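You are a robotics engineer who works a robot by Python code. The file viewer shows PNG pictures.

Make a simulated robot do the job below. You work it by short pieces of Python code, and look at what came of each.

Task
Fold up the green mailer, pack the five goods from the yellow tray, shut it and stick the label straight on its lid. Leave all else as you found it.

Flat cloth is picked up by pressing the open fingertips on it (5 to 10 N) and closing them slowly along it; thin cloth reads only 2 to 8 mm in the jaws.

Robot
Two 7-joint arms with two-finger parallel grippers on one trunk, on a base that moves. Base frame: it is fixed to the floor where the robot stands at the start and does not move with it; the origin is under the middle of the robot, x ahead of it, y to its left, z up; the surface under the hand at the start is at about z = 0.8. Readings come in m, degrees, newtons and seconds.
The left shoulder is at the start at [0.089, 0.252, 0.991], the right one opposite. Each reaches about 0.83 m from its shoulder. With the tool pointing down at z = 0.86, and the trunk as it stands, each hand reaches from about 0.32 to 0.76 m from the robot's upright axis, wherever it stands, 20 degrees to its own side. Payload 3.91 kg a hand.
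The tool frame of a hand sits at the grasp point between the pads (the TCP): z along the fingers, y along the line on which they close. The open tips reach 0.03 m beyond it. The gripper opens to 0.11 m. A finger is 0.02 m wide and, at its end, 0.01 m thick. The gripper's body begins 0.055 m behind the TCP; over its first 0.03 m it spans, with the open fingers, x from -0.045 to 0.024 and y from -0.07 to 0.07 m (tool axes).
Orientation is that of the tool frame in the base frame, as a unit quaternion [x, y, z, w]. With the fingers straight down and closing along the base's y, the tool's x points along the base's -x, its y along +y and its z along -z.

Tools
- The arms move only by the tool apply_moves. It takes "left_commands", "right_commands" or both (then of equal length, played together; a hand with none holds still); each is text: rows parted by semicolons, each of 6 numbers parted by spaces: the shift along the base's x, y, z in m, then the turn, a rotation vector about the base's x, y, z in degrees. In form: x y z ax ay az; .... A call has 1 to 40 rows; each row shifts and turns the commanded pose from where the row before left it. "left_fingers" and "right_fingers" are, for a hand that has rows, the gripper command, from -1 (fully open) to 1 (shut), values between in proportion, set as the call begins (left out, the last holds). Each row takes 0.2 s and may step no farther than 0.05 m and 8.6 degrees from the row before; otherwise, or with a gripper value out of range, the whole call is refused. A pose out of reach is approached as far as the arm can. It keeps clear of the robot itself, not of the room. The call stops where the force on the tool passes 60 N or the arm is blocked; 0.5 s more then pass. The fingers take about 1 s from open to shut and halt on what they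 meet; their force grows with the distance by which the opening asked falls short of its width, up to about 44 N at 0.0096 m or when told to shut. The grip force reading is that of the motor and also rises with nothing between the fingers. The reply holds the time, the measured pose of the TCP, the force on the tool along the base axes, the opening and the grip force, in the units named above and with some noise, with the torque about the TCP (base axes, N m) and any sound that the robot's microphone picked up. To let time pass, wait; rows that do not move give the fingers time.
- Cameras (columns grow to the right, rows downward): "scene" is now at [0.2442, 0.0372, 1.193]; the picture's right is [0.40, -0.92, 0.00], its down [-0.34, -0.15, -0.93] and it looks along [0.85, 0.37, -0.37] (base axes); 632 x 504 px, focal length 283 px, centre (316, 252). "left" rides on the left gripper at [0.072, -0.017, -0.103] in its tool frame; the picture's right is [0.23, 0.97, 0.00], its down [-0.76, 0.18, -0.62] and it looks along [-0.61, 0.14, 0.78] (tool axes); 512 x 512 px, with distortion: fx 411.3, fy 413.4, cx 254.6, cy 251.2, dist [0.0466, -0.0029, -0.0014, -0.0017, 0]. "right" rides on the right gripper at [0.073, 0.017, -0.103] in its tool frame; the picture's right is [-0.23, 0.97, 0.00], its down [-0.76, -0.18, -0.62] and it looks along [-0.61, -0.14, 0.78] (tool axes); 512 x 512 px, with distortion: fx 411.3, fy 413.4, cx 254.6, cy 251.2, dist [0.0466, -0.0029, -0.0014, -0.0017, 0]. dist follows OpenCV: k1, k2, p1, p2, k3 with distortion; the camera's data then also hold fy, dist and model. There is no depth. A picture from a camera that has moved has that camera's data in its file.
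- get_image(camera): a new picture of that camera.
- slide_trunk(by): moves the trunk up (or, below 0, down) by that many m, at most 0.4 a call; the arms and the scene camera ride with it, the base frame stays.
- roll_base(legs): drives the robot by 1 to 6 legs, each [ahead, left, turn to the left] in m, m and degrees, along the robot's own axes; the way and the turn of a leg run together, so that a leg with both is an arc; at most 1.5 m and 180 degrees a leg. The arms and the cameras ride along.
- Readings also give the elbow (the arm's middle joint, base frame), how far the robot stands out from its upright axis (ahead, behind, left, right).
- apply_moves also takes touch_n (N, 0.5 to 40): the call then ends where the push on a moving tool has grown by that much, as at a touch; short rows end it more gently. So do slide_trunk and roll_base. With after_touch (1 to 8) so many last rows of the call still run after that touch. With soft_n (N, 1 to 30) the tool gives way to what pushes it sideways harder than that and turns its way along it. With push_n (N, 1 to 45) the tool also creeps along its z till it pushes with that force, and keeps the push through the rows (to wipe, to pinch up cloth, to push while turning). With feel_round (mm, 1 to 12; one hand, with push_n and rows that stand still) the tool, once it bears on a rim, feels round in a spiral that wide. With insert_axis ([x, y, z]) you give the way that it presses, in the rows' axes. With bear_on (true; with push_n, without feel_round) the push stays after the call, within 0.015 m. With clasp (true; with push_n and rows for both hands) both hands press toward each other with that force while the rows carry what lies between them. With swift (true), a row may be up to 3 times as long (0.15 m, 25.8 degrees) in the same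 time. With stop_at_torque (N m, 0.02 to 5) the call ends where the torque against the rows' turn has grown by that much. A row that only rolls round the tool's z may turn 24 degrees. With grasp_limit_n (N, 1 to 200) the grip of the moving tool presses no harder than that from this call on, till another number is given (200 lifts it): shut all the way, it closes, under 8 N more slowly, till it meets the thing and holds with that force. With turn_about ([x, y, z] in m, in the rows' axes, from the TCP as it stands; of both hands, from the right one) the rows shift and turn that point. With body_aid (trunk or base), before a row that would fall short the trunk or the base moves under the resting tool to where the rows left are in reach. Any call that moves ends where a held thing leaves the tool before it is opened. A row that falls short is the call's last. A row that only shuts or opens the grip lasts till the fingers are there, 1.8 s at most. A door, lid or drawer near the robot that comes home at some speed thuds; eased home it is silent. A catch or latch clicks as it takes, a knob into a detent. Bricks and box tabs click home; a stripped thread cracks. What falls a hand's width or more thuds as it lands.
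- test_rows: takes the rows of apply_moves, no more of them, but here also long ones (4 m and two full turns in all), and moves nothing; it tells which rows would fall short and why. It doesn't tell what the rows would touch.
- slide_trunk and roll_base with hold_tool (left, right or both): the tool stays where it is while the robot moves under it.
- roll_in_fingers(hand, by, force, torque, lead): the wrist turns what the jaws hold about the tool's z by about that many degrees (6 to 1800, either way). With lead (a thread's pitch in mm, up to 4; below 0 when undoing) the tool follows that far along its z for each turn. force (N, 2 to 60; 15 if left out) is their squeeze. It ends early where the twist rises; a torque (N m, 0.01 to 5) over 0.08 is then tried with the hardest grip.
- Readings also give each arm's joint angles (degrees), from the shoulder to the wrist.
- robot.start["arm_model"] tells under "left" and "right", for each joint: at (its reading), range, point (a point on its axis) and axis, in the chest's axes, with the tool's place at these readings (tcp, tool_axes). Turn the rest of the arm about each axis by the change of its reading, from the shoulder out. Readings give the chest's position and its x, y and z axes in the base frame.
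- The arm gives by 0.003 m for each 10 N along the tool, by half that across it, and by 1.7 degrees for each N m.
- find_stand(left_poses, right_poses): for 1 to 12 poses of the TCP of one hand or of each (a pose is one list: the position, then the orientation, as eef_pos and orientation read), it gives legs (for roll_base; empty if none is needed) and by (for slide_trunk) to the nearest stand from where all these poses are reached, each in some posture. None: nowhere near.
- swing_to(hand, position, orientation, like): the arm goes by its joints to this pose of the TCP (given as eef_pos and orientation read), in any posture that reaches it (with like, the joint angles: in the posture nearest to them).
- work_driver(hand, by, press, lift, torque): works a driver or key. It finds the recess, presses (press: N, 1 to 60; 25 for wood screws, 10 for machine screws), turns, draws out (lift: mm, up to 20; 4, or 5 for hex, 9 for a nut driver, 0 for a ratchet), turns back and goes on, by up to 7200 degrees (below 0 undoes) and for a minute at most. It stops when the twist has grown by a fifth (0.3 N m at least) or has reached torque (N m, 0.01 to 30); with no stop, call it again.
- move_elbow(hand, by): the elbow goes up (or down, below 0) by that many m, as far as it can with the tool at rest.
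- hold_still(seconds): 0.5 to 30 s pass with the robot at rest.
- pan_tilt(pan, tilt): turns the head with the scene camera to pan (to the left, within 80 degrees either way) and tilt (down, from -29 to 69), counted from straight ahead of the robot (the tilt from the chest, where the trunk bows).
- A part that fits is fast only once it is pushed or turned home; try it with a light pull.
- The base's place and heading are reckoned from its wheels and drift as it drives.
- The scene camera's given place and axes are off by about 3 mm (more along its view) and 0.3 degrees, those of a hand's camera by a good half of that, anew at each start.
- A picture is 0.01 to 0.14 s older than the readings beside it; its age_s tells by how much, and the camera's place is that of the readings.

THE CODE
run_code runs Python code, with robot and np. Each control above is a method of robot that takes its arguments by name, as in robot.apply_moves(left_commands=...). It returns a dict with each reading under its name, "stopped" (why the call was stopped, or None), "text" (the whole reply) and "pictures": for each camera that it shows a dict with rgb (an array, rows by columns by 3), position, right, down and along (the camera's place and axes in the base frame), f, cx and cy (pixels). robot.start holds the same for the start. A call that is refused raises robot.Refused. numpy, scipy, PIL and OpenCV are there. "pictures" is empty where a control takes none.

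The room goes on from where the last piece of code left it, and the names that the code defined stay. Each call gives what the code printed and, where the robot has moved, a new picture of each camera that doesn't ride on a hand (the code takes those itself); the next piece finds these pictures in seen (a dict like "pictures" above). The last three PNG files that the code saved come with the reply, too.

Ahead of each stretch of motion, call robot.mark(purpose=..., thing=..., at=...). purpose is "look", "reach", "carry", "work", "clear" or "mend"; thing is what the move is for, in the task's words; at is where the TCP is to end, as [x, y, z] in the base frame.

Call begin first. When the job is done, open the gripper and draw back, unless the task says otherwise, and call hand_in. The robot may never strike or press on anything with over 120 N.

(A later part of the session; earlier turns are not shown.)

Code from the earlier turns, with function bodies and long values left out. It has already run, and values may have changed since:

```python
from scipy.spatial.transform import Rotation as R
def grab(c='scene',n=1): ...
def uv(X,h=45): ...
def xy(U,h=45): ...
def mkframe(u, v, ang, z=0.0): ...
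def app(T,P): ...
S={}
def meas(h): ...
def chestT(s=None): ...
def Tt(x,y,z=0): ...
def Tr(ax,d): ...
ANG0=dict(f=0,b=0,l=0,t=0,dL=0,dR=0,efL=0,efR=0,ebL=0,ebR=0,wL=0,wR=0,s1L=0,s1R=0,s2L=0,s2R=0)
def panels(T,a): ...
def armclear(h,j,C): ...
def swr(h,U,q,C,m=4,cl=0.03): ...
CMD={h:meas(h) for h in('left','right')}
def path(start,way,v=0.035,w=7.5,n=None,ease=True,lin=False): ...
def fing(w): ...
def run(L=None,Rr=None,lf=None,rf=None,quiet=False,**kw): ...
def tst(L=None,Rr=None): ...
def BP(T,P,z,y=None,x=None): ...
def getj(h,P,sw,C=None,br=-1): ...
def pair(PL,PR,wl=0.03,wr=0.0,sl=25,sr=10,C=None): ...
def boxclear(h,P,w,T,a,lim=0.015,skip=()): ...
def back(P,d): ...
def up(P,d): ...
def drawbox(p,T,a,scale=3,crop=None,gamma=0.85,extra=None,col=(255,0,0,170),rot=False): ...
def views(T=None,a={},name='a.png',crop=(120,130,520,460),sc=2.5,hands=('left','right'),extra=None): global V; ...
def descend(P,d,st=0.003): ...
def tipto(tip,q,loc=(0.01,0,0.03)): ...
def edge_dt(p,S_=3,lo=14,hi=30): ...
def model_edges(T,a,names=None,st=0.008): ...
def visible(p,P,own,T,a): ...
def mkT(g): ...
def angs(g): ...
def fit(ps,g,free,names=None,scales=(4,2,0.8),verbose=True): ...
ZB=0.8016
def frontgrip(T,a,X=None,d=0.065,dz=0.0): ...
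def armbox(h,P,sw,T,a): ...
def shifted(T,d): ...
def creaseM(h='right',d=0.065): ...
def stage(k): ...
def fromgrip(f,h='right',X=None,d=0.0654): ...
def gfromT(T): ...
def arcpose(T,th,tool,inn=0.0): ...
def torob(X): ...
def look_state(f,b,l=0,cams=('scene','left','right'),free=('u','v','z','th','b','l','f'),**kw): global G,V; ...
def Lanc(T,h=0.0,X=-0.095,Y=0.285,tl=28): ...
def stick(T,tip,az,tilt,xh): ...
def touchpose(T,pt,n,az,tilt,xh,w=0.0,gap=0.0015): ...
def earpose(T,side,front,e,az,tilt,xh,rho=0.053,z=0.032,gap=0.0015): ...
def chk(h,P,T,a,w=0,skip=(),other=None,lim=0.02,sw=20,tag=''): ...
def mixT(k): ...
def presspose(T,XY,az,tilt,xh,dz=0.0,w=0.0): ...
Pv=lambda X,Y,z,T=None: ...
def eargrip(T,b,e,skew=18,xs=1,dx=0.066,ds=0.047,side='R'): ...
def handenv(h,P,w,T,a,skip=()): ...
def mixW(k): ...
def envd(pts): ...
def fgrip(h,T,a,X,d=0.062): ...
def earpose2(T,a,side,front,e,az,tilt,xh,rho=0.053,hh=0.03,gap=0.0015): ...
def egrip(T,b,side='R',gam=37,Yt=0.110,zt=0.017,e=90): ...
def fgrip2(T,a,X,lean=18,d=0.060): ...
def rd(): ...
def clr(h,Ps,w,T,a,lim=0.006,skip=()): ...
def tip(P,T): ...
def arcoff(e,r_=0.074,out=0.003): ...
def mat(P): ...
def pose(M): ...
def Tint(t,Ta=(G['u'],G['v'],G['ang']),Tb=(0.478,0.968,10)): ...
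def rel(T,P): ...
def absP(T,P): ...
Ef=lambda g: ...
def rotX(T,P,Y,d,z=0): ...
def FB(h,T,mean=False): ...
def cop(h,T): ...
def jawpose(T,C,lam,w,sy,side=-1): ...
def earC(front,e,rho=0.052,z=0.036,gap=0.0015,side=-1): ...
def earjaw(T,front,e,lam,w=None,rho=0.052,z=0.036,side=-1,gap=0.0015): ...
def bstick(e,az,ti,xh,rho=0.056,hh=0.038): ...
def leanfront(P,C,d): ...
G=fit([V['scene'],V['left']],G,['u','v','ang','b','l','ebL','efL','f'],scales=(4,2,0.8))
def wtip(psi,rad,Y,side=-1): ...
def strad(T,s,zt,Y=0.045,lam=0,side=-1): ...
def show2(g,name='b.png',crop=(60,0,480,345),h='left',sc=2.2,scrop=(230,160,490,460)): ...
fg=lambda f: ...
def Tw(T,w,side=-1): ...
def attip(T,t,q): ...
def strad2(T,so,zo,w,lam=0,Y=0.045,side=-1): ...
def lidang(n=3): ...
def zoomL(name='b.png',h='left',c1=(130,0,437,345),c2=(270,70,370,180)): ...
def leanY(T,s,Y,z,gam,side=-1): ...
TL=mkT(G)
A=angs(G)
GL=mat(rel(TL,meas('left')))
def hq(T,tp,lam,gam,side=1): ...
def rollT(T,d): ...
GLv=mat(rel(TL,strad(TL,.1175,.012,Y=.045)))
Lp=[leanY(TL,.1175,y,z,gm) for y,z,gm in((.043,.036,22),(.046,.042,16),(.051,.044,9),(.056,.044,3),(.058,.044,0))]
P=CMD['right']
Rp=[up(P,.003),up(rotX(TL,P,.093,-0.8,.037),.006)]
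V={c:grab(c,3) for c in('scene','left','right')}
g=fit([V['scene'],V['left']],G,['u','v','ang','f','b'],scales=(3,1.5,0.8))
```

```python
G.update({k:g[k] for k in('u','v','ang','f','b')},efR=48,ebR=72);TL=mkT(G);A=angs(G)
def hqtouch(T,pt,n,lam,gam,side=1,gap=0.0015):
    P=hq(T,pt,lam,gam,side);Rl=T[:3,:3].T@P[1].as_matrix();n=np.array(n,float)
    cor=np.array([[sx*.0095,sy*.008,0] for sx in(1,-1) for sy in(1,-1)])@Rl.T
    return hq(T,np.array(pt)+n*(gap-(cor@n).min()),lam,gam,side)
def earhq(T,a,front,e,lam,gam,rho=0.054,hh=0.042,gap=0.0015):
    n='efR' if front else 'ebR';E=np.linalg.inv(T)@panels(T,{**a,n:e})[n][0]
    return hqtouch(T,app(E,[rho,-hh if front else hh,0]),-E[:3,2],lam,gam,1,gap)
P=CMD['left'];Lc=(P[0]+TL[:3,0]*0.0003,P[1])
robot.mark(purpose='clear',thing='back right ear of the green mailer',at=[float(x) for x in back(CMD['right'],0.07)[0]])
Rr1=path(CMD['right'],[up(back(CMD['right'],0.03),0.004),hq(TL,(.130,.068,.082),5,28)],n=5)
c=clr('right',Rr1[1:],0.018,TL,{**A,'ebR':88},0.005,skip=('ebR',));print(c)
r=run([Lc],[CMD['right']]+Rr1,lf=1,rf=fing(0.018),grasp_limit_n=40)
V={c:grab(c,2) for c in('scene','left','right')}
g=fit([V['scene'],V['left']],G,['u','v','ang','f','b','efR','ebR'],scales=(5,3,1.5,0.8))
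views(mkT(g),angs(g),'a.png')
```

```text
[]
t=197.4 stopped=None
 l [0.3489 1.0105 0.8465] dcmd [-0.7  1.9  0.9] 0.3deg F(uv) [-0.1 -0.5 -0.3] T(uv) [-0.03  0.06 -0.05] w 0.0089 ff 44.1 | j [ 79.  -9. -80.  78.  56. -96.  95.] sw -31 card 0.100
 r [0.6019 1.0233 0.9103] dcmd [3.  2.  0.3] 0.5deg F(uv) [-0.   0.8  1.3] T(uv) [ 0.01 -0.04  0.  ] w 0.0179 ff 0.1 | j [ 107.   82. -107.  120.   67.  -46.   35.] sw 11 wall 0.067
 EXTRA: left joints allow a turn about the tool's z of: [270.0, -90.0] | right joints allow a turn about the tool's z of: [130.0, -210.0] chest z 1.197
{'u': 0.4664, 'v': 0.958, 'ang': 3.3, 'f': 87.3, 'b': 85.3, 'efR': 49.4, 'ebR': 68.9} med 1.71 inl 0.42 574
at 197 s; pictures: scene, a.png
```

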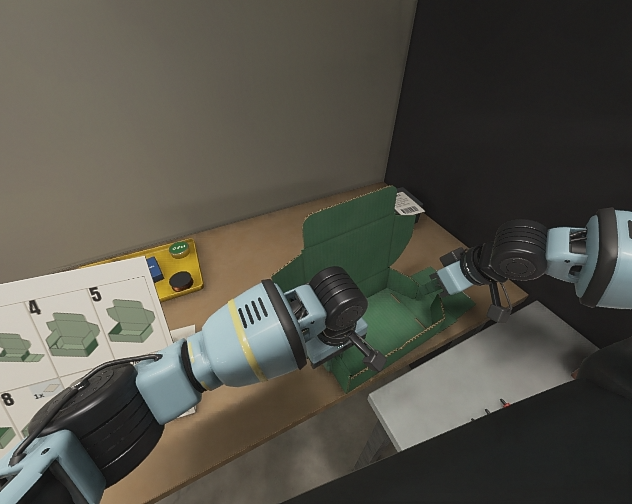

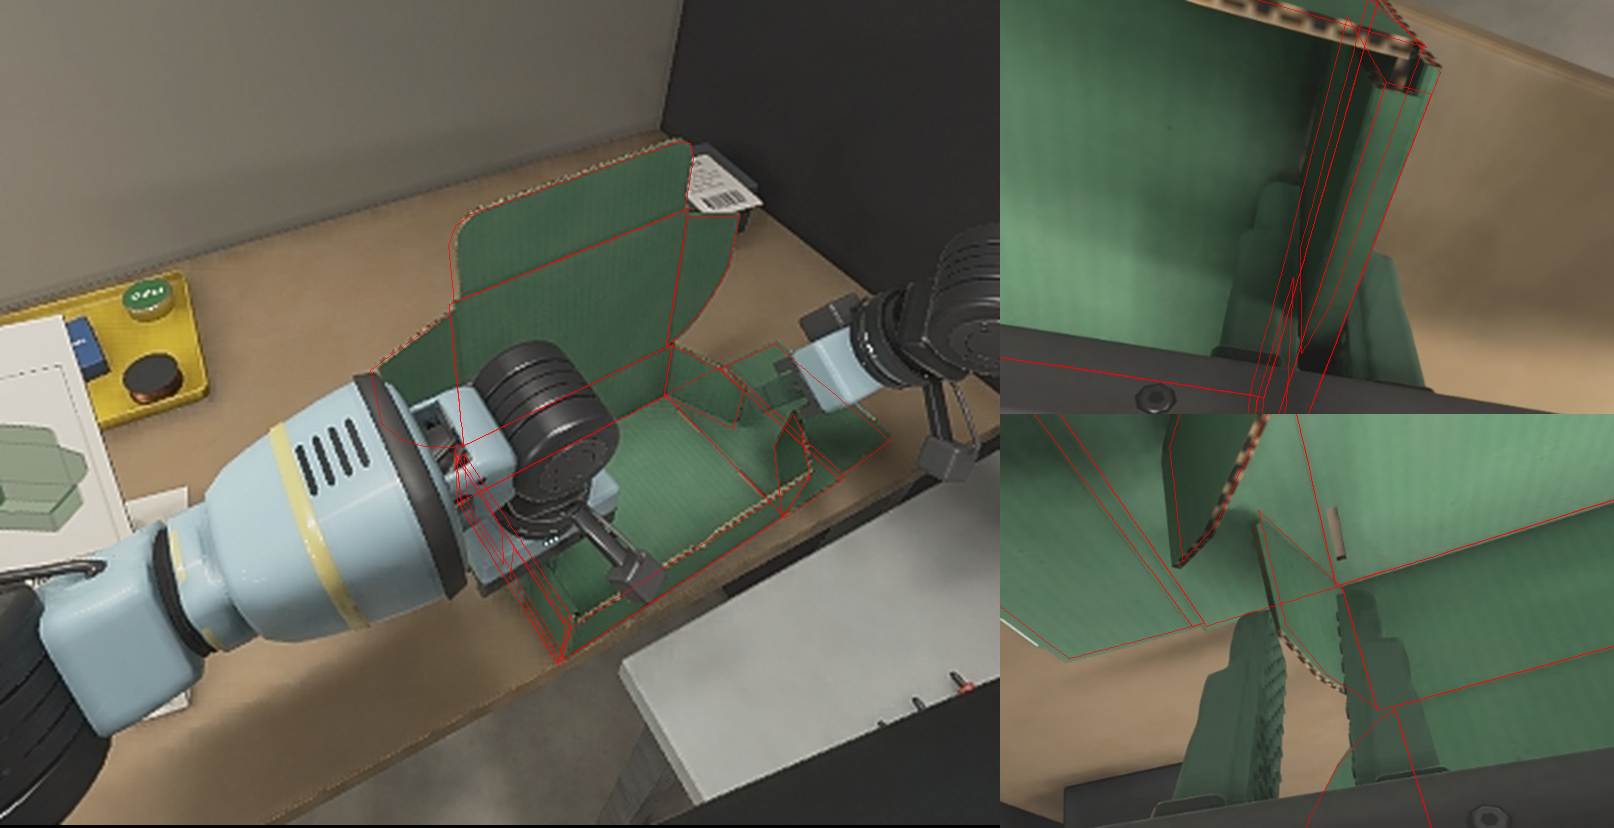

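```python
G.update(u=0.4695,v=0.9585,ang=3.6,f=87,b=85.5,efR=49,ebR=68);TL=mkT(G);A=angs(G)
CMD['right']=(meas('right')[0]-xy([.001,0,0]),meas('right')[1])
GL=mat(rel(TL,CMD['left']));Ta=(G['u'],G['v'],G['ang']);T3p=(0.35,0.975,0);T3=mkframe(*T3p,ZB)
E0=earhq(TL,A,True,49,22,0,gap=0.008)
Rb=path(CMD['right'],[hq(TL,(.172,.035,.088),16,12),E0],n=9)
n=len(Rb);ts=np.arange(1,n+1)/n;ts=ts*ts*(3-2*ts)
Lp=[up(pose(Tint(t,Ta,T3p)@GL),0.001*min(1,4*t,4*(1-t))) for t in ts];Rp=[absP(Tint(t,Ta,T3p),rel(TL,P)) for t,P in zip(ts,Rb)]
c=clr('right',Rb,0.0,TL,A,0.006);print(n,c,tst(Lp,Rp));assert not c
robot.mark(purpose='carry',thing='green mailer',at=[float(x) for x in Lp[-1][0]])
r=run(Lp,Rp,rf=1)
G.update(u=T3p[0],v=T3p[1],ang=T3p[2])
V={c:grab(c,2) for c in('scene','left','right')}
g=fit([V['scene'],V['right']],G,['u','v','ang','f','b','efR','ebR'],scales=(3,1.5,0.8))
views(mkT(g),angs(g),'a.png')
```

```text
9 [(7, ['fp-efR 6'])] every row is in reach
Traceback (most recent call last):
  File "code141", line 8, in <module>
    c=clr('right',Rb,0.0,TL,A,0.006);print(n,c,tst(Lp,Rp));assert not c
                                                                  ^^^^^
AssertionError
at 197 s; pictures: scene
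```

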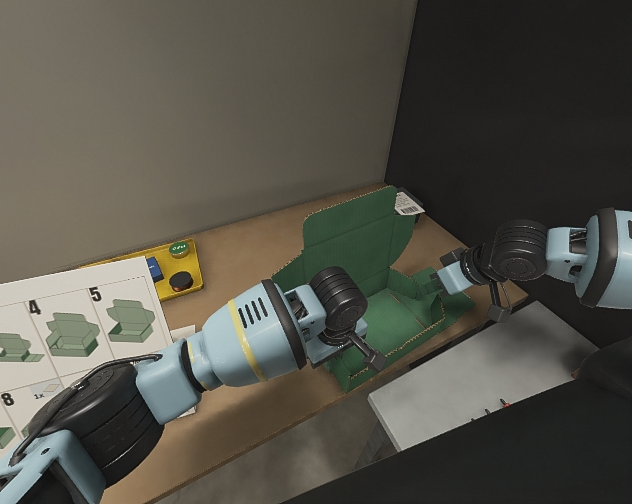

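```python
robot.mark(purpose='carry',thing='green mailer',at=[float(x) for x in Lp[-1][0]])
r=run(Lp,Rp,rf=1)
G.update(u=T3p[0],v=T3p[1],ang=T3p[2])
V={c:grab(c,2) for c in('scene','left','right')}
g=fit([V['scene'],V['right']],G,['u','v','ang','f','b','efR','ebR'],scales=(3,1.5,0.8))
views(mkT(g),angs(g),'a.png')
```

```text
t=199.6 stopped=None
 l [0.2326 1.0341 0.8465] dcmd [-0.9  1.6  0.9] 0.4deg F(uv) [0.8 0.  0. ] T(uv) [-0.07 -0.06  0.  ] w 0.0089 ff 44.0 | j [ 78.  11. -79.  98.  58. -97.  92.] sw -27 card 0.064
 r [0.5284 0.9981 0.8724] dcmd [-1.3 -2.4 -0.4] 0.3deg F(uv) [ 0.3  0.  -0.5] T(uv) [ 0.03 -0.01  0.02] w 0.0000 ff 33.5 | j [ 106.   69. -109.  110.  101.  -57.   25.] sw 14 wall 0.081
 EXTRA: left joints allow a turn about the tool's z of: [270.0, -100.0] | right joints allow a turn about the tool's z of: [150.0, -190.0] chest z 1.197
{'u': 0.3522, 'v': 0.9763, 'ang': 0.8, 'f': 88.0, 'b': 85.2, 'efR': 51.6, 'ebR': 66.8} med 1.1 inl 0.48 624
at 200 s; pictures: scene, a.png
```

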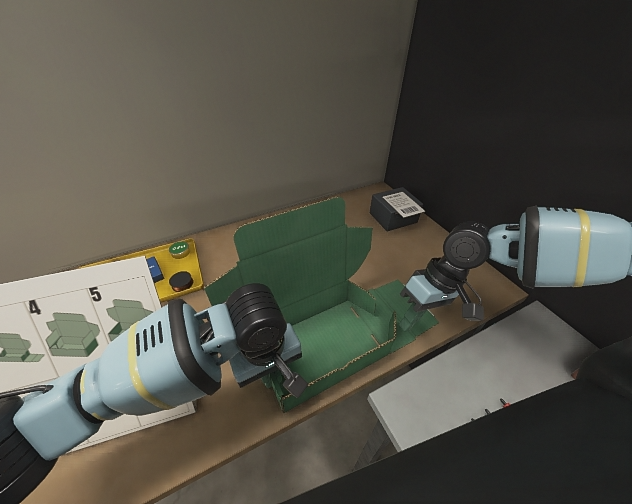

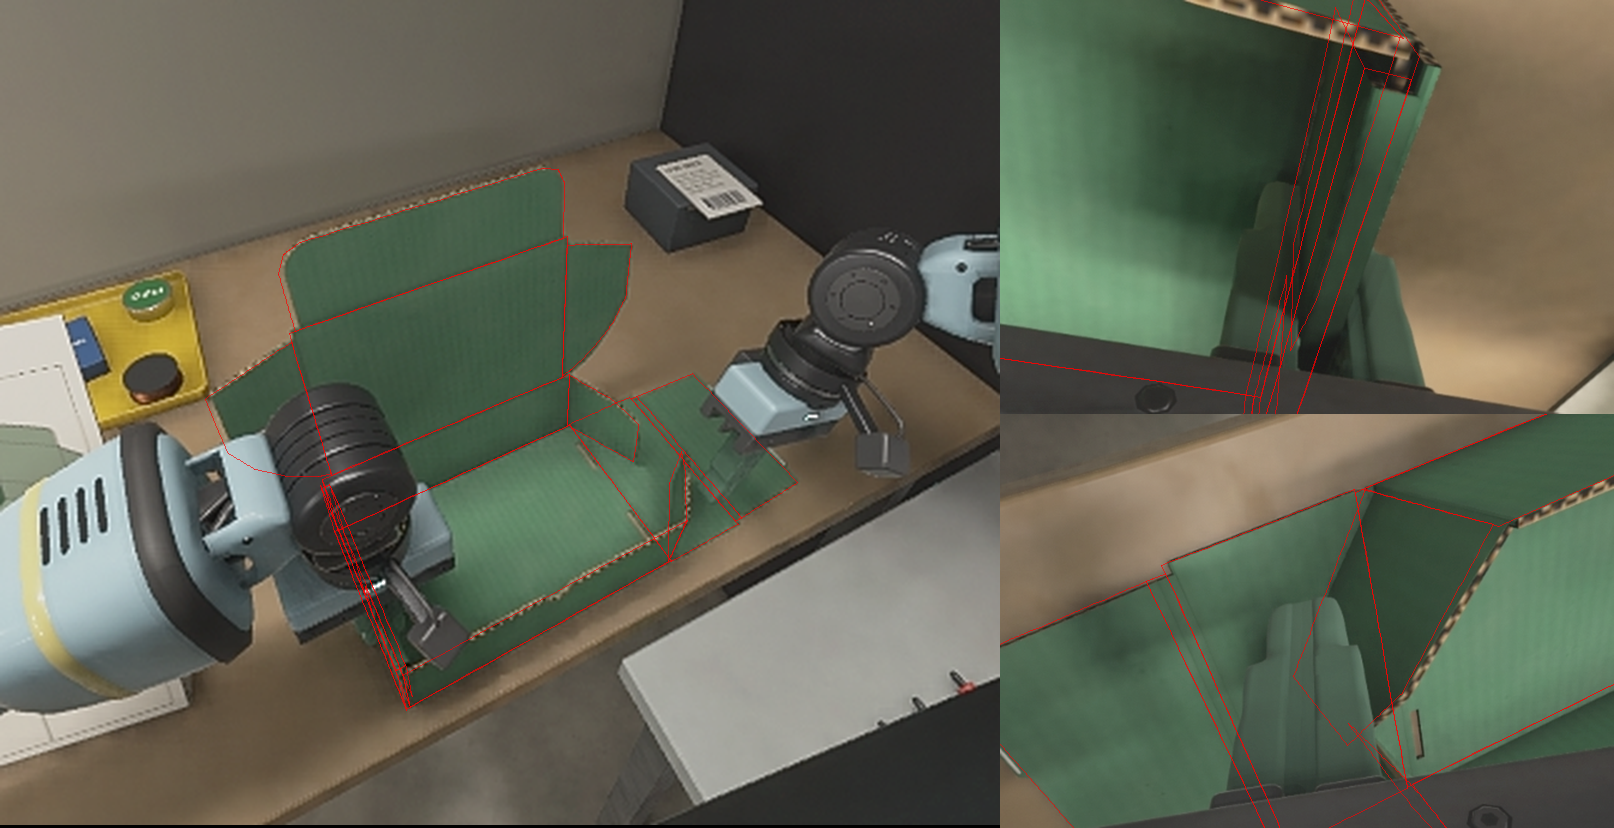

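```python
G.update(u=0.3512,v=0.9762,ang=0.7,f=87.5,b=85.2,efR=51,ebR=67);TL=mkT(G);A=angs(G)
CMD['right']=(CMD['right'][0]-xy([.0005,.001,0]),CMD['right'][1])
fp=((56,22,0),(80,22,0),(105,22,-2),(130,22,-5),(152,22,-8),(165,22,-9),(173,22,-9))
FE=[earhq(TL,A,True,e,lam,gam) for e,lam,gam in fp]
for P,x in zip(FE,fp): print('f',x[0],tip(P,TL).round(3),boxclear('right',P,0,TL,{**A,'efR':x[0]},0.010))
A3={**A,'efR':86}
bp=((67,24,10,.008),(85,22,12,.0015),(105,20,15,.0015),(130,17,19,.0015),(152,14,22,.0015),(166,12,24,.0015),(174,12,24,.0015))
BE=[earhq(TL,A3,False,e,lam,gam,.053,.046,gap) for e,lam,gam,gap in bp]
for P,x in zip(BE,bp): print('b',x[0],tip(P,TL).round(3),boxclear('right',P,0,TL,{**A3,'ebR':x[0]},0.010),pair(CMD['left'],P,.01,0,-27,14)[0])
R1=path(CMD['right'],FE,v=0.02)
R2=path(FE[-1],[earhq(TL,A,True,135,22,-5,gap=.003),earhq(TL,A,True,95,22,-1,gap=.003),hq(TL,(.155,.064,.044),23,4),hq(TL,(.174,.092,.046),24,8),BE[0]],v=0.028)
R3=path(BE[0],BE[1:],v=0.02)
print(len(R1),len(R2),len(R3),clr('right',R2,0,TL,A3,0.006,skip=('efR',)),clr('right',R3,0,TL,A3,0.005,skip=('ebR',)),tst(None,R1+R2+R3))
```

```text
f 56 [0.159 0.036 0.044] ['fp-efR 0', 'fm-efR 7']
f 80 [0.138 0.049 0.044] ['fp-efR 0', 'fm-efR 9']
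f 105 [0.115 0.053 0.044] ['fp-efR 0', 'fm-efR 9']
f 130 [0.093 0.048 0.044] ['fp-efR 0', 'fm-efR 7']
f 152 [0.076 0.035 0.044] ['fp-efR 0', 'fm-efR 4']
f 165 [0.069 0.024 0.043] ['fp-efR 1', 'fm-efR 3']
f 173 [0.066 0.016 0.043] ['fp-front 8', 'fm-front 8', 'fp-efR 1', 'fm-efR 2']
b 67 [0.156 0.121 0.049] ['fp-ebR 6'] 0.187
b 85 [0.133 0.11  0.05 ] ['fp-ebR 0', 'fm-ebR 9'] 0.16
b 105 [0.114 0.108 0.05 ] ['fp-ebR 0', 'fm-ebR 9'] 0.137
b 130 [0.093 0.114 0.05 ] ['fp-ebR 0', 'fm-ebR 7'] 0.11
b 152 [0.077 0.126 0.049] ['fp-ebR 0', 'fm-ebR 5'] 0.089
b 166 [0.069 0.138 0.048] ['fp-ebR 1', 'fm-ebR 3'] 0.078
b 174 [0.066 0.146 0.047] ['fp-back 7', 'fm-back 7', 'fp-ebR 1', 'fm-ebR 2'] 0.075
9 9 8 [] [] every row is in reach
at 200 s; pictures: scene
```

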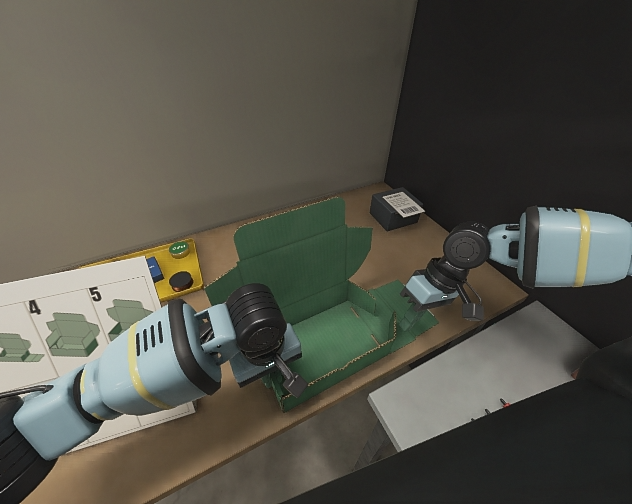

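```python
robot.mark(purpose='work',thing='front right ear of the green mailer',at=[float(x) for x in FE[-1][0]])
r=run(None,R1)
print(FB('left',TL),FB('right',TL),tip(meas('right'),TL).round(4))
V={c:grab(c,2) for c in('scene','left','right')}
g=fit([V['scene'],V['right']],{**G,'efR':172},['u','v','ang','f','efR'],scales=(3,1.5,0.8))
show2(g,h='right',crop=(0,0,480,345),sc=2.0,scrop=(200,170,460,440))
```

```text
t=201.8 stopped=None
 l [0.2336 1.0324 0.8458] dcmd [ 0.1 -0.   0.2] 0.5deg F(uv) [-0.4 -1.5 -0.3] T(uv) [-0.06  0.02 -0.21] w 0.0089 ff 44.0 | j [ 78.  11. -79.  99.  59. -97.  91.] sw -27 card 0.063
 r [0.4279 0.9977 0.8725] dcmd [ 0.1 -0.2  0.7] 0.3deg F(uv) [1.  1.1 0.6] T(uv) [0.02 0.01 0.  ] w 0.0000 ff 33.9 | j [ 106.   54. -110.  111.  102.  -60.   38.] sw 12 wall 0.115
 EXTRA: right joints allow a turn about the tool's z of: [140.0, -210.0] chest z 1.194
(array([-0.4, -1.5, -0.3]), array([-0.06,  0.02, -0.21])) (array([1. , 1.1, 0.6]), array([0.02, 0.01, 0.  ])) [0.0659 0.016  0.0434]
{'u': 0.3514, 'v': 0.9737, 'ang': -0.4, 'f': 87.8, 'efR': 168.7} med 0.67 inl 0.54 462
at 202 s; pictures: scene, b.png
```

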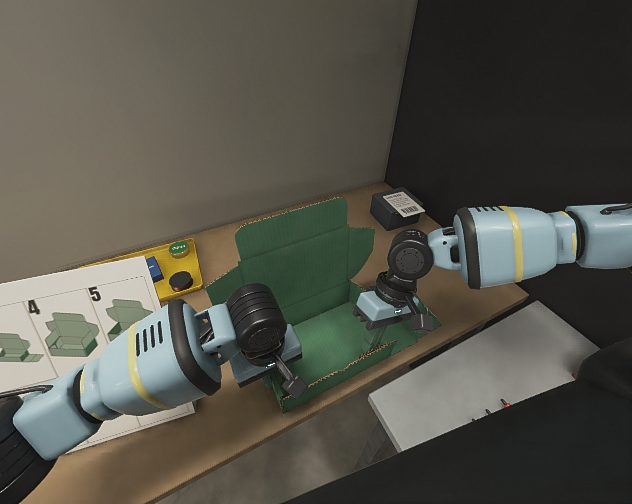

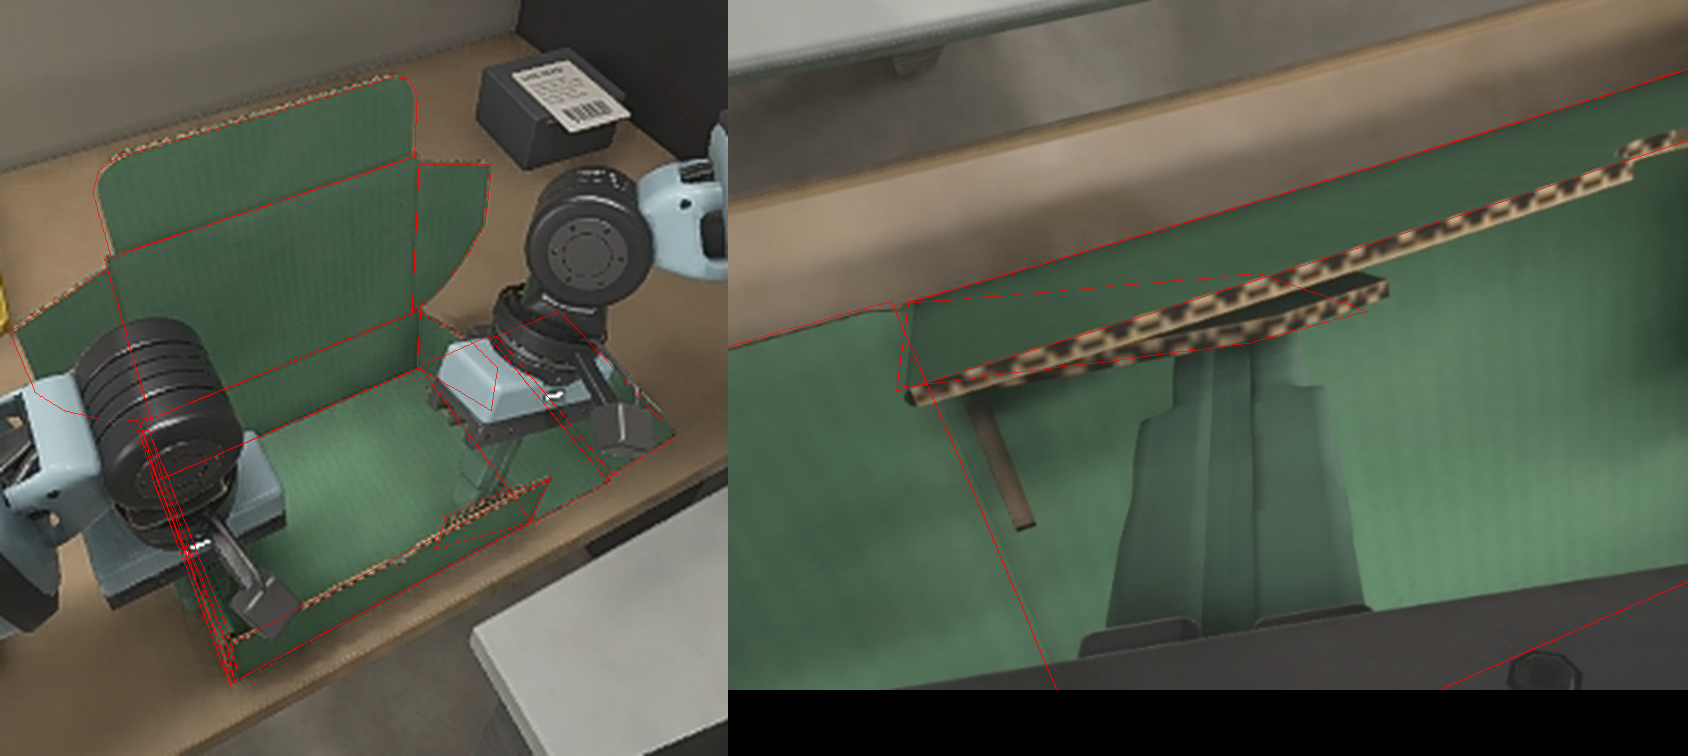

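```python
Yb=TL[:3,1];Xb=TL[:3,0]
R0=[(FE[-1][0]-Yb*0.003,FE[-1][1])]
R3b=R3+[(R3[-1][0]+Yb*0.003,R3[-1][1])]
robot.mark(purpose='work',thing='back right ear of the green mailer',at=[float(x) for x in R3b[-1][0]])
r=run(None,R0+R2+R3b)
print(FB('left',TL),FB('right',TL),tip(meas('right'),TL).round(4))
V={c:grab(c,2) for c in('scene','left','right')}
g=fit([V['scene'],V['right']],{**G,'efR':86,'ebR':172},['u','v','ang','b','efR','ebR'],scales=(3,1.5,0.8))
show2(g,h='right',crop=(0,0,480,345),sc=2.0,scrop=(200,170,460,440))
```

```text
t=205.8 stopped=None
 l [0.2328 1.0325 0.8462] dcmd [-0.7  0.   0.6] 0.5deg F(uv) [-0.6  0.5 -0.1] T(uv) [-0.02 -0.04  0.21] w 0.0089 ff 43.8 | j [ 78.  11. -79.  98.  58. -97.  91.] sw -27 card 0.063
 r [0.4216 1.1119 0.876 ] dcmd [-0.  -2.1  0.4] 0.5deg F(uv) [-0.3 -1.1 -0.3] T(uv) [-0.06  0.03  0.  ] w 0.0000 ff 33.2 | j [ 106.   48. -109.  111.   60.  -48.   68.] sw 12 wall 0.134
 EXTRA: right joints allow a turn about the tool's z of: [110.0, -260.0] chest z 1.197
(array([-0.6,  0.5, -0.1]), array([-0.02, -0.04,  0.21])) (array([-0.3, -1.1, -0.3]), array([-0.06,  0.03,  0.  ])) [0.0663 0.147  0.0476]
{'u': 0.3506, 'v': 0.976, 'ang': 0.7, 'b': 84.7, 'efR': 100.2, 'ebR': 169.6} med 1.24 inl 0.47 472
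at 206 s; pictures: scene, b.png
```

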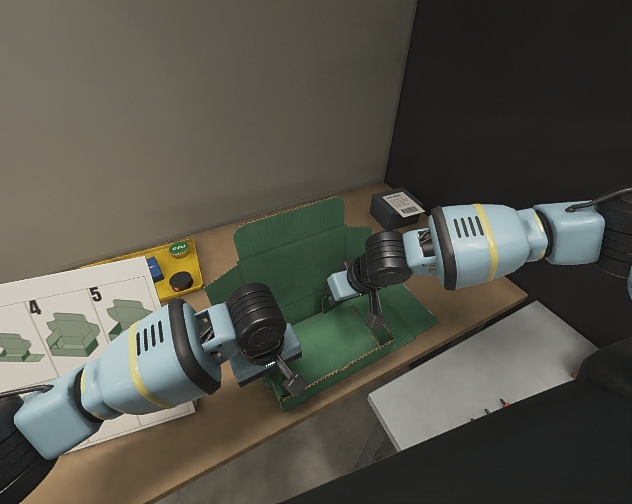

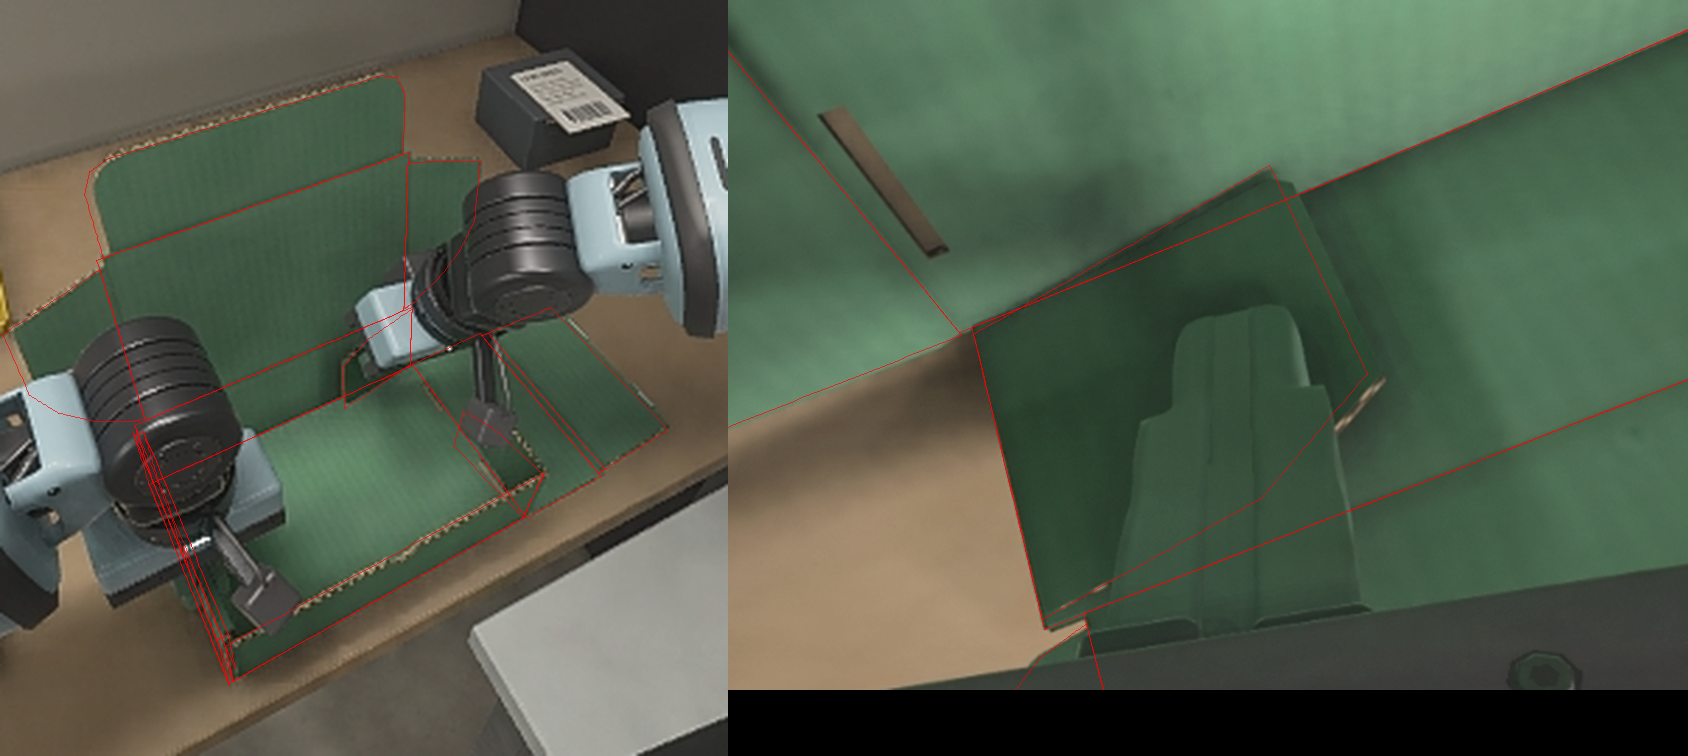

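```python
import time
ps={c:grab(c) for c in ['scene','left','right']}
from PIL import Image
im=np.zeros((512,632+1024,3),np.uint8)
im[:504,:632]=ps['scene']['rgb']; im[:,632:1144]=ps['left']['rgb']; im[:,1144:]=ps['right']['rgb']
Image.fromarray(im).save('a.png')
print({k:S[k] for k in S if 'left' in k or 'right' in k})
print(CMD)
```

```text
{'left_eef_pos': [0.8947, 0.5655, 0.8462], 'left_orientation': [-0.389, 0.921, -0.001, -0.002], 'left_contact_force': [-0.1, 0.8, -0.1], 'left_ft_torque': [-0.04, -0.01, 0.21], 'left_gripper_width': 0.0089, 'left_finger_force': 43.8, 'left_joint angles': [78.0, 11.4, -79.3, 98.1, 58.5, -97.1, 91.4], 'left_elbow': [0.6632, 0.7718, 1.0157], 'right_eef_pos': [1.0843, 0.4881, 0.876], 'right_orientation': [-0.354, 0.906, 0.175, 0.15], 'right_contact_force': [-1.0, -0.6, -0.3], 'right_ft_torque': [-0.02, 0.06, 0.0], 'right_gripper_width': 0.0, 'right_finger_force': 33.2, 'right_joint angles': [105.6, 48.3, -109.1, 110.7, 60.2, -47.8, 67.8], 'right_elbow': [1.0823, 0.1215, 1.1565], 'trunk travel left (down, up)': [-0.447, 0.067], "left joints allow a turn about the tool's z of": [270.0, -100.0], "right joints allow a turn about the tool's z of": [110.0, -260.0], 'stopped in row 6 (left hand)': "the force on the tool changed by as much as was asked; the commanded pose now lies on the row's line, as far along as the tool got", 'left_mean force': [0.15, -0.18, 2.0], 'right_mean force': [0.48, -0.31, 1.26]}
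{'left': (array([0.8952, 0.565 , 0.8456]), Rotation.from_matrix(array([[-0.7023, -0.7119,  0.    ],
                            [-0.7119,  0.7023,  0.    ],
                            [-0.    ,  0.    , -1.    ]]))), 'right': (array([1.0858, 0.4895, 0.8756]), Rotation.from_matrix(array([[-0.6986, -0.7001,  0.1481],
                            [-0.5948,  0.6832,  0.4238],
                            [-0.3978,  0.2079, -0.8936]])))}
at 206 s; pictures: a.png
```

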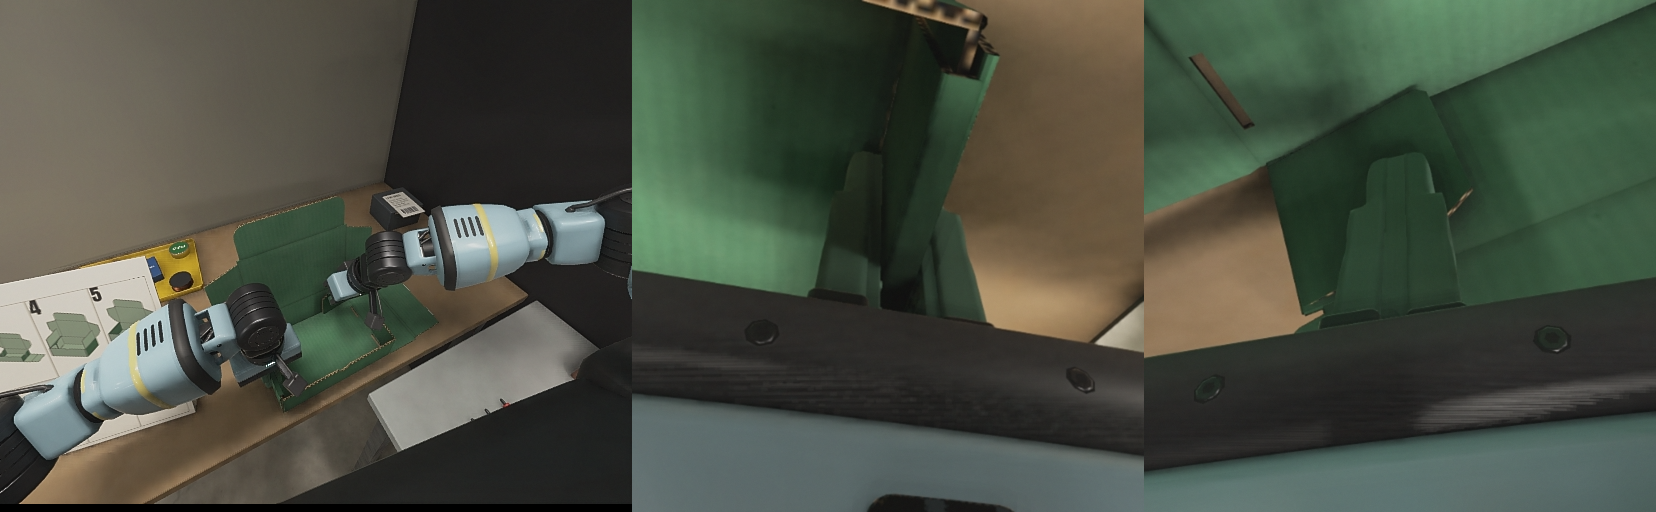

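```python
print(ANG0)
print(rel(TL,CMD['right']), tip(CMD['right'],TL), tip(meas('right'),TL))
print(GL)
```

```text
{'f': 0, 'b': 0, 'l': 0, 't': 0, 'dL': 0, 'dR': 0, 'efL': 0, 'efR': 0, 'ebL': 0, 'ebR': 0, 'wL': 0, 'wR': 0, 's1L': 0, 's1R': 0, 's2L': 0, 's2R': 0}
(array([0.0721, 0.1368, 0.074 ]), Rotation.from_matrix(array([[-0.0846, -0.9781, -0.1899],
                            [-0.9135, -0.    ,  0.4067],
                            [-0.3978,  0.2079, -0.8936]]))) [0.0664 0.149  0.0472] [0.0663 0.147  0.0476]
[[ 0.0068 -1.      0.     -0.1165]
 [-1.     -0.0068 -0.      0.0575]
 [ 0.      0.     -1.      0.044 ]
 [ 0.      0.      0.      1.    ]]
at 206 s; pictures: none, as the robot has not moved
```

```python
T=TL;a={**angs(G),'efR':92,'ebR':88}
way=[hq(T,(0.069,0.134,0.053),12,23),hq(T,(0.082,0.115,0.078),15,20),hq(T,(0.12,0.10,0.102),22,15),hq(T,(0.19,0.095,0.100),30,10)]
Rr=path(CMD['right'],way,v=0.03)
print(len(Rr)); 
for x in clr('right',Rr,0,T,a,0.012): print(x)
print([pair(CMD['left'],P,0.009,0,-27,12)[0] for P in Rr[::2]])
print(tst(None,Rr))
```

```text
8
[0.077, 0.11, 0.172, 0.224]
every row is in reach
at 206 s; pictures: scene
```

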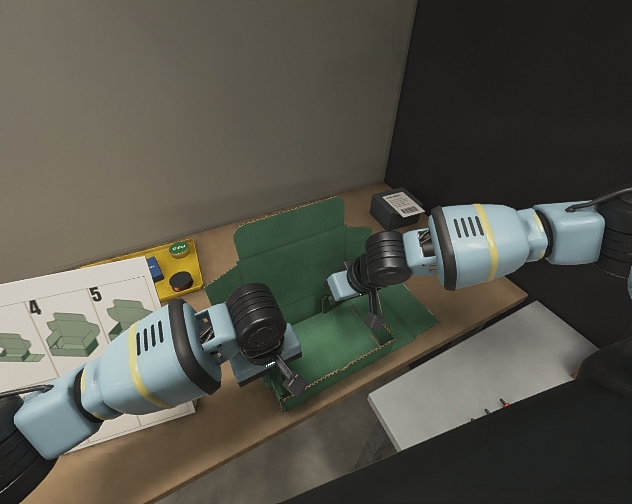

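```python
robot.mark(purpose='reach',thing='right side wing of the green mailer',at=[float(x) for x in Rr[-1][0]])
r=run(None,Rr)
views(TL,a,'a.png')
```

```text
t=207.8 stopped=None
 l [0.2327 1.032  0.8461] dcmd [-0.8 -0.5  0.5] 0.2deg F(uv) [ 0.   0.  -0.7] T(uv) [ 0.02 -0.06 -0.04] w 0.0089 ff 43.8 | j [ 78.  11. -79.  98.  58. -97.  91.] sw -27 card 0.063
 r [0.5564 1.067  0.9275] dcmd [ 1.6 -1.5  0.3] 0.5deg F(uv) [-0.1  0.3 -0.6] T(uv) [-0.03 -0.03  0.03] w 0.0000 ff 33.9 | j [ 107.   68. -102.   99.  114.  -56.   13.] sw 10 wall 0.080
 EXTRA: right joints allow a turn about the tool's z of: [170.0, -180.0] chest z 1.197
at 208 s; pictures: scene, a.png
```

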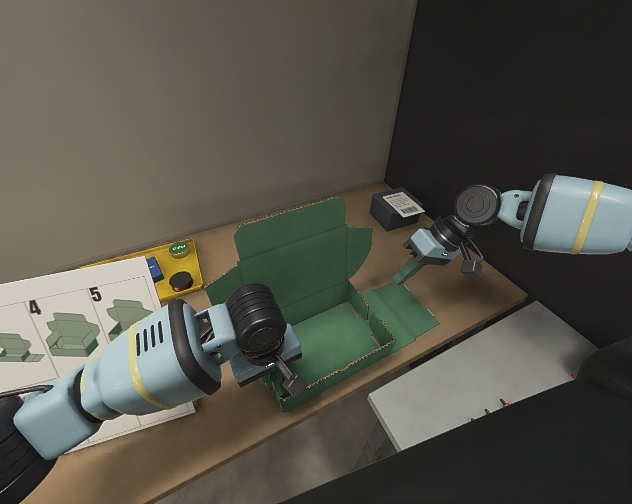

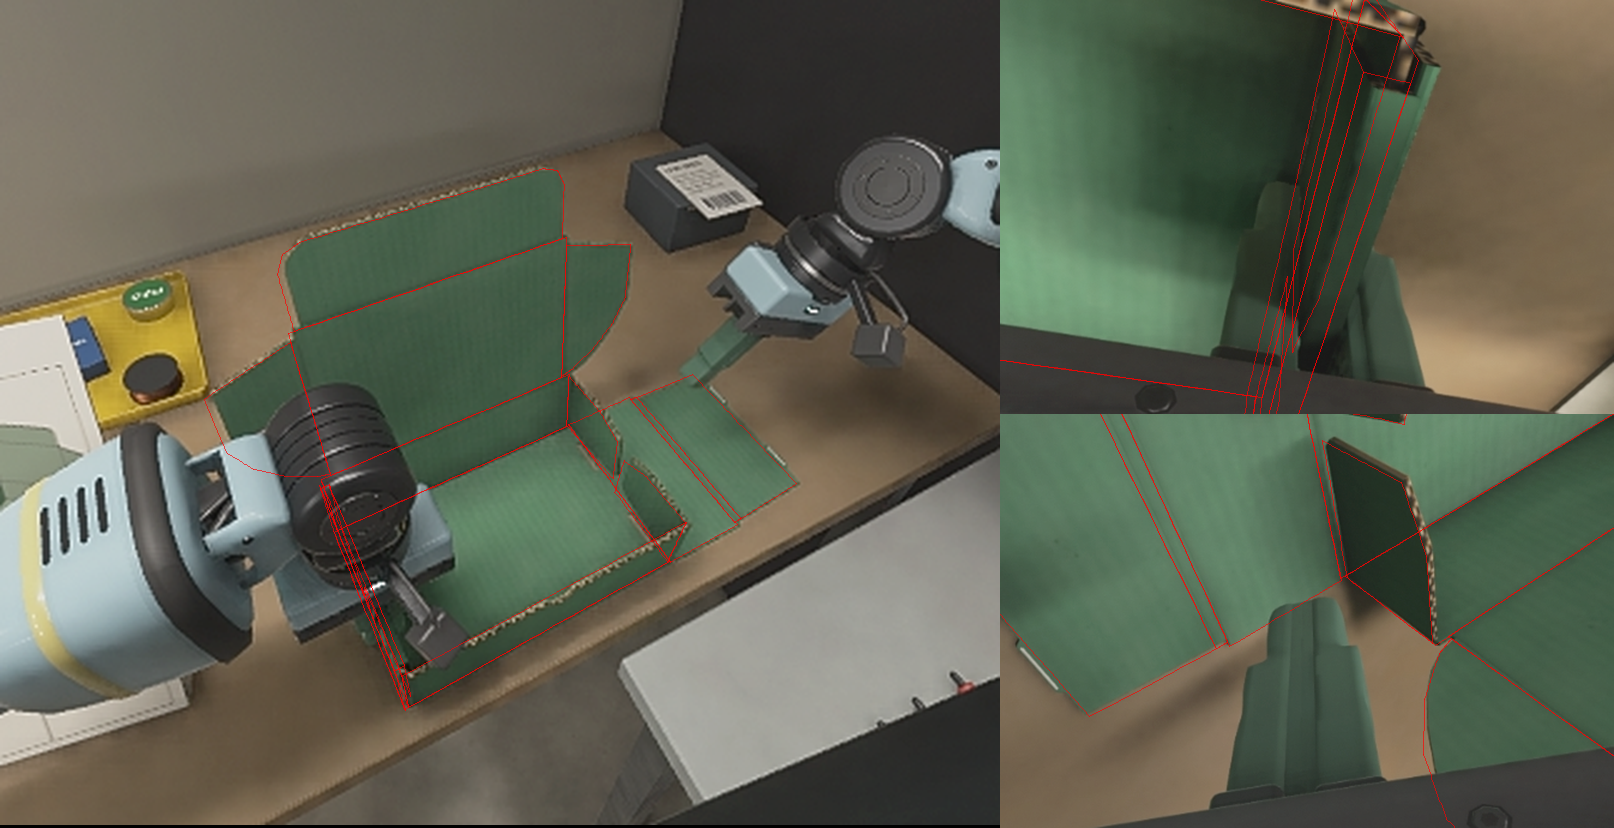

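```python
g={**G,'efR':92,'ebR':88,'wR':0}
g=fit([V['scene'],V['right']],g,['u','v','ang','f','b','efR','ebR','wR'])
show2(g,'b.png',crop=(150,0,512,345),h='right',sc=2.4,scrop=(300,240,460,390))
p=V['scene'];Image.fromarray(p['rgb']).crop((330,260,450,370)).resize((960,880),Image.LANCZOS).save('c.png')
```

```text
{'u': 0.3499, 'v': 0.9755, 'ang': -0.0, 'f': 85.4, 'b': 84.9, 'efR': 87.4, 'ebR': 89.5, 'wR': 1.5} med 1.35 inl 0.47 767
at 208 s; pictures: b.png, c.png
```

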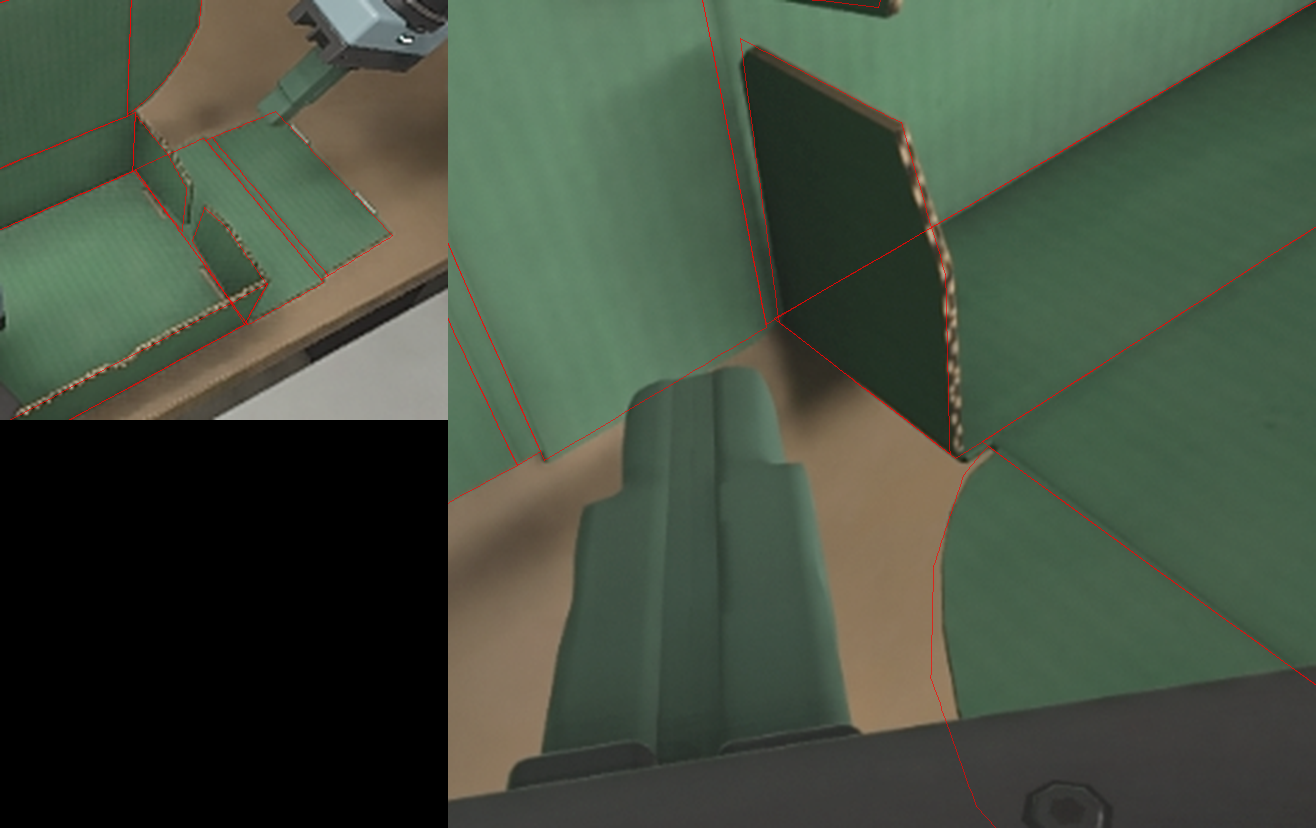

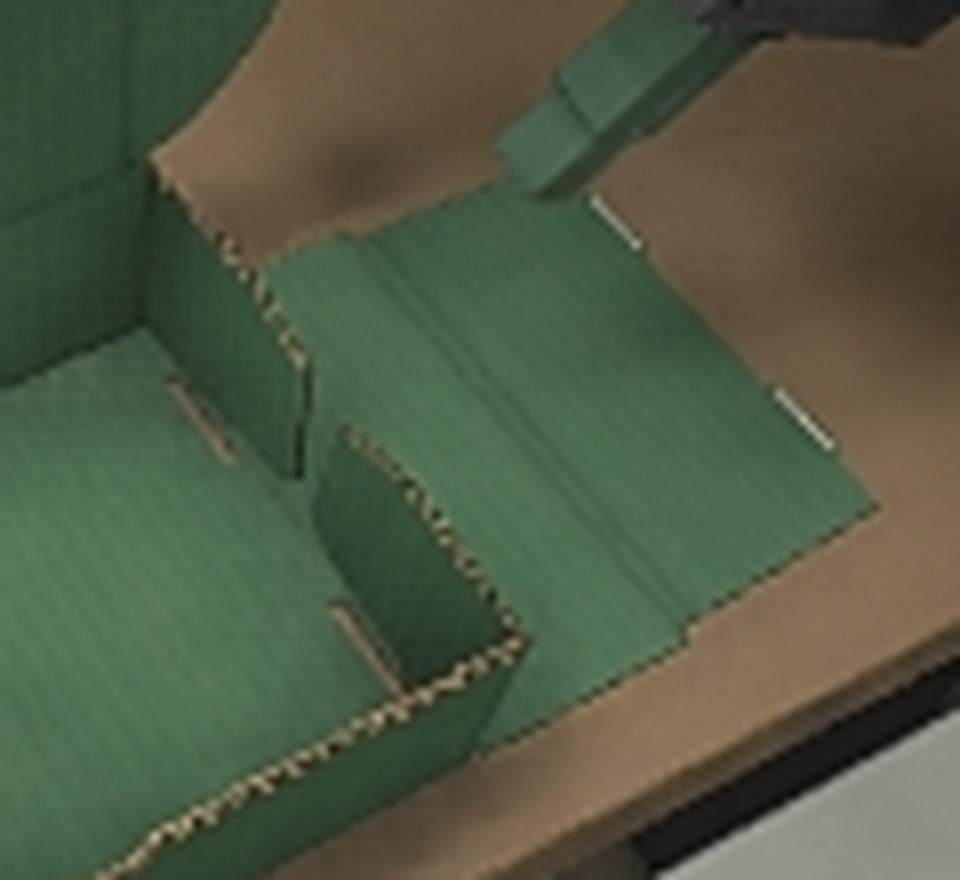

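```python
G.update(efR=87.5,ebR=89.5,f=86,b=85)
TL0=TL.copy();T=mkframe(0.3505,0.976,0.35,ZB);a=angs(G)
print('L pose from T@GL vs cmd',uv(pose(TL@GL)[0]),uv(CMD['left'][0]))
Yr=0.095
wayA=[hq(T,(0.255,Yr,0.085),35,8),hq(T,(0.290,Yr,0.045),39,6),hq(T,(0.283,Yr,0.016),41,5),hq(T,(0.268,Yr,0.013),43,5)]
RA=path(CMD['right'],wayA,v=0.03)
n=len(RA);ds=6*np.clip(np.arange(1,n+1)/(n-3),0,1);ds=6*(1-np.cos(ds/6*np.pi))/2
LA=[pose(rollT(TL,d)@GL) for d in ds]
C=chestT()
for P,Q,d in zip(RA,LA,ds):
    print(tip(P,T).round(3),round(d,1),boxclear('right',P,0,rollT(T,d),a,0.014),armbox('right',P,10,T,a),armclear('left',getj('left',Q,-27),C))
print(tst(LA,RA))
arc=[(20,.142,46),(35,.135,44),(50,.128,40),(65,.123,33),(80,.120,24),(100,.119,12)]
for psi,rad,lam in arc:
    P=hq(T,wtip(psi,rad,Yr,1),lam,8)
    chk('right',P,T,{**a,'wR':min(psi,90)},skip=('wR','sR','iR'),other=CMD['left'],sw=10,tag=str(psi));print('   ',armbox('right',P,10,T,a))
```

```text
L pose from T@GL vs cmd [0.234  1.0323 0.8456] [0.2335 1.0325 0.8456]
[0.204 0.096 0.099] 0.6 [] ('dR', np.float64(0.148), ('wall', np.float64(0.08))) ('card', np.float64(0.064))
[0.229 0.095 0.095] 2.1 [] ('dR', np.float64(0.167), ('wall', np.float64(0.079))) ('card', np.float64(0.064))
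[0.251 0.095 0.087] 3.9 [] ('dR', np.float64(0.185), ('wall', np.float64(0.081))) ('card', np.float64(0.064))
[0.272 0.095 0.074] 5.4 [] ('dR', np.float64(0.203), ('wall', np.float64(0.069))) ('card', np.float64(0.065))
[0.289 0.095 0.053] 6.0 [] ('iR', np.float64(0.216), ('wall', np.float64(0.055))) ('card', np.float64(0.065))
[0.287 0.095 0.027] 6.0 ['fp-iR 14'] ('iR', np.float64(0.195), ('wall', np.float64(0.051))) ('card', np.float64(0.065))
[0.279 0.095 0.014] 6.0 ['fm-wood 9'] ('iR', np.float64(0.18), ('wall', np.float64(0.055))) ('card', np.float64(0.065))
[0.268 0.095 0.013] 6.0 ['fp-iR 9', 'fp-wood 14', 'fm-wood 7'] ('iR', np.float64(0.172), ('bons', np.float64(0.06))) ('card', np.float64(0.065))
every row is in reach
20 [0.626 1.069 0.871] ....######|#|####XXX... [136. -69. -18.] 0.304 []
    ('iR', np.float64(0.189), ('bons', np.float64(0.063)))
35 [0.602 1.068 0.9  ] ....######|#|###XXXX... [134. -65. -11.] 0.279 []
    ('dR', np.float64(0.184), ('wall', np.float64(0.081)))
50 [0.572 1.068 0.922] ....######|#|###XXX.... [128. -61.  -1.] 0.249 []
    ('dR', np.float64(0.159), ('wall', np.float64(0.082)))
65 [0.539 1.068 0.938] ....######|#|###XXX.... [118. -57.  12.] 0.219 []
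    ('dR', np.float64(0.134), ('wall', np.float64(0.083)))
80 [0.504 1.068 0.947] .....#####|#|###XX..... [105. -57.  29.] 0.179 []
    ('dR', np.float64(0.118), ('wall', np.float64(0.09)))
100 [0.456 1.067 0.948] ......####|#|###X...... [ 90. -63.  49.] 0.119 []
    ('tuck', np.float64(0.079), ('wall', np.float64(0.113)))
at 208 s; pictures: scene
```

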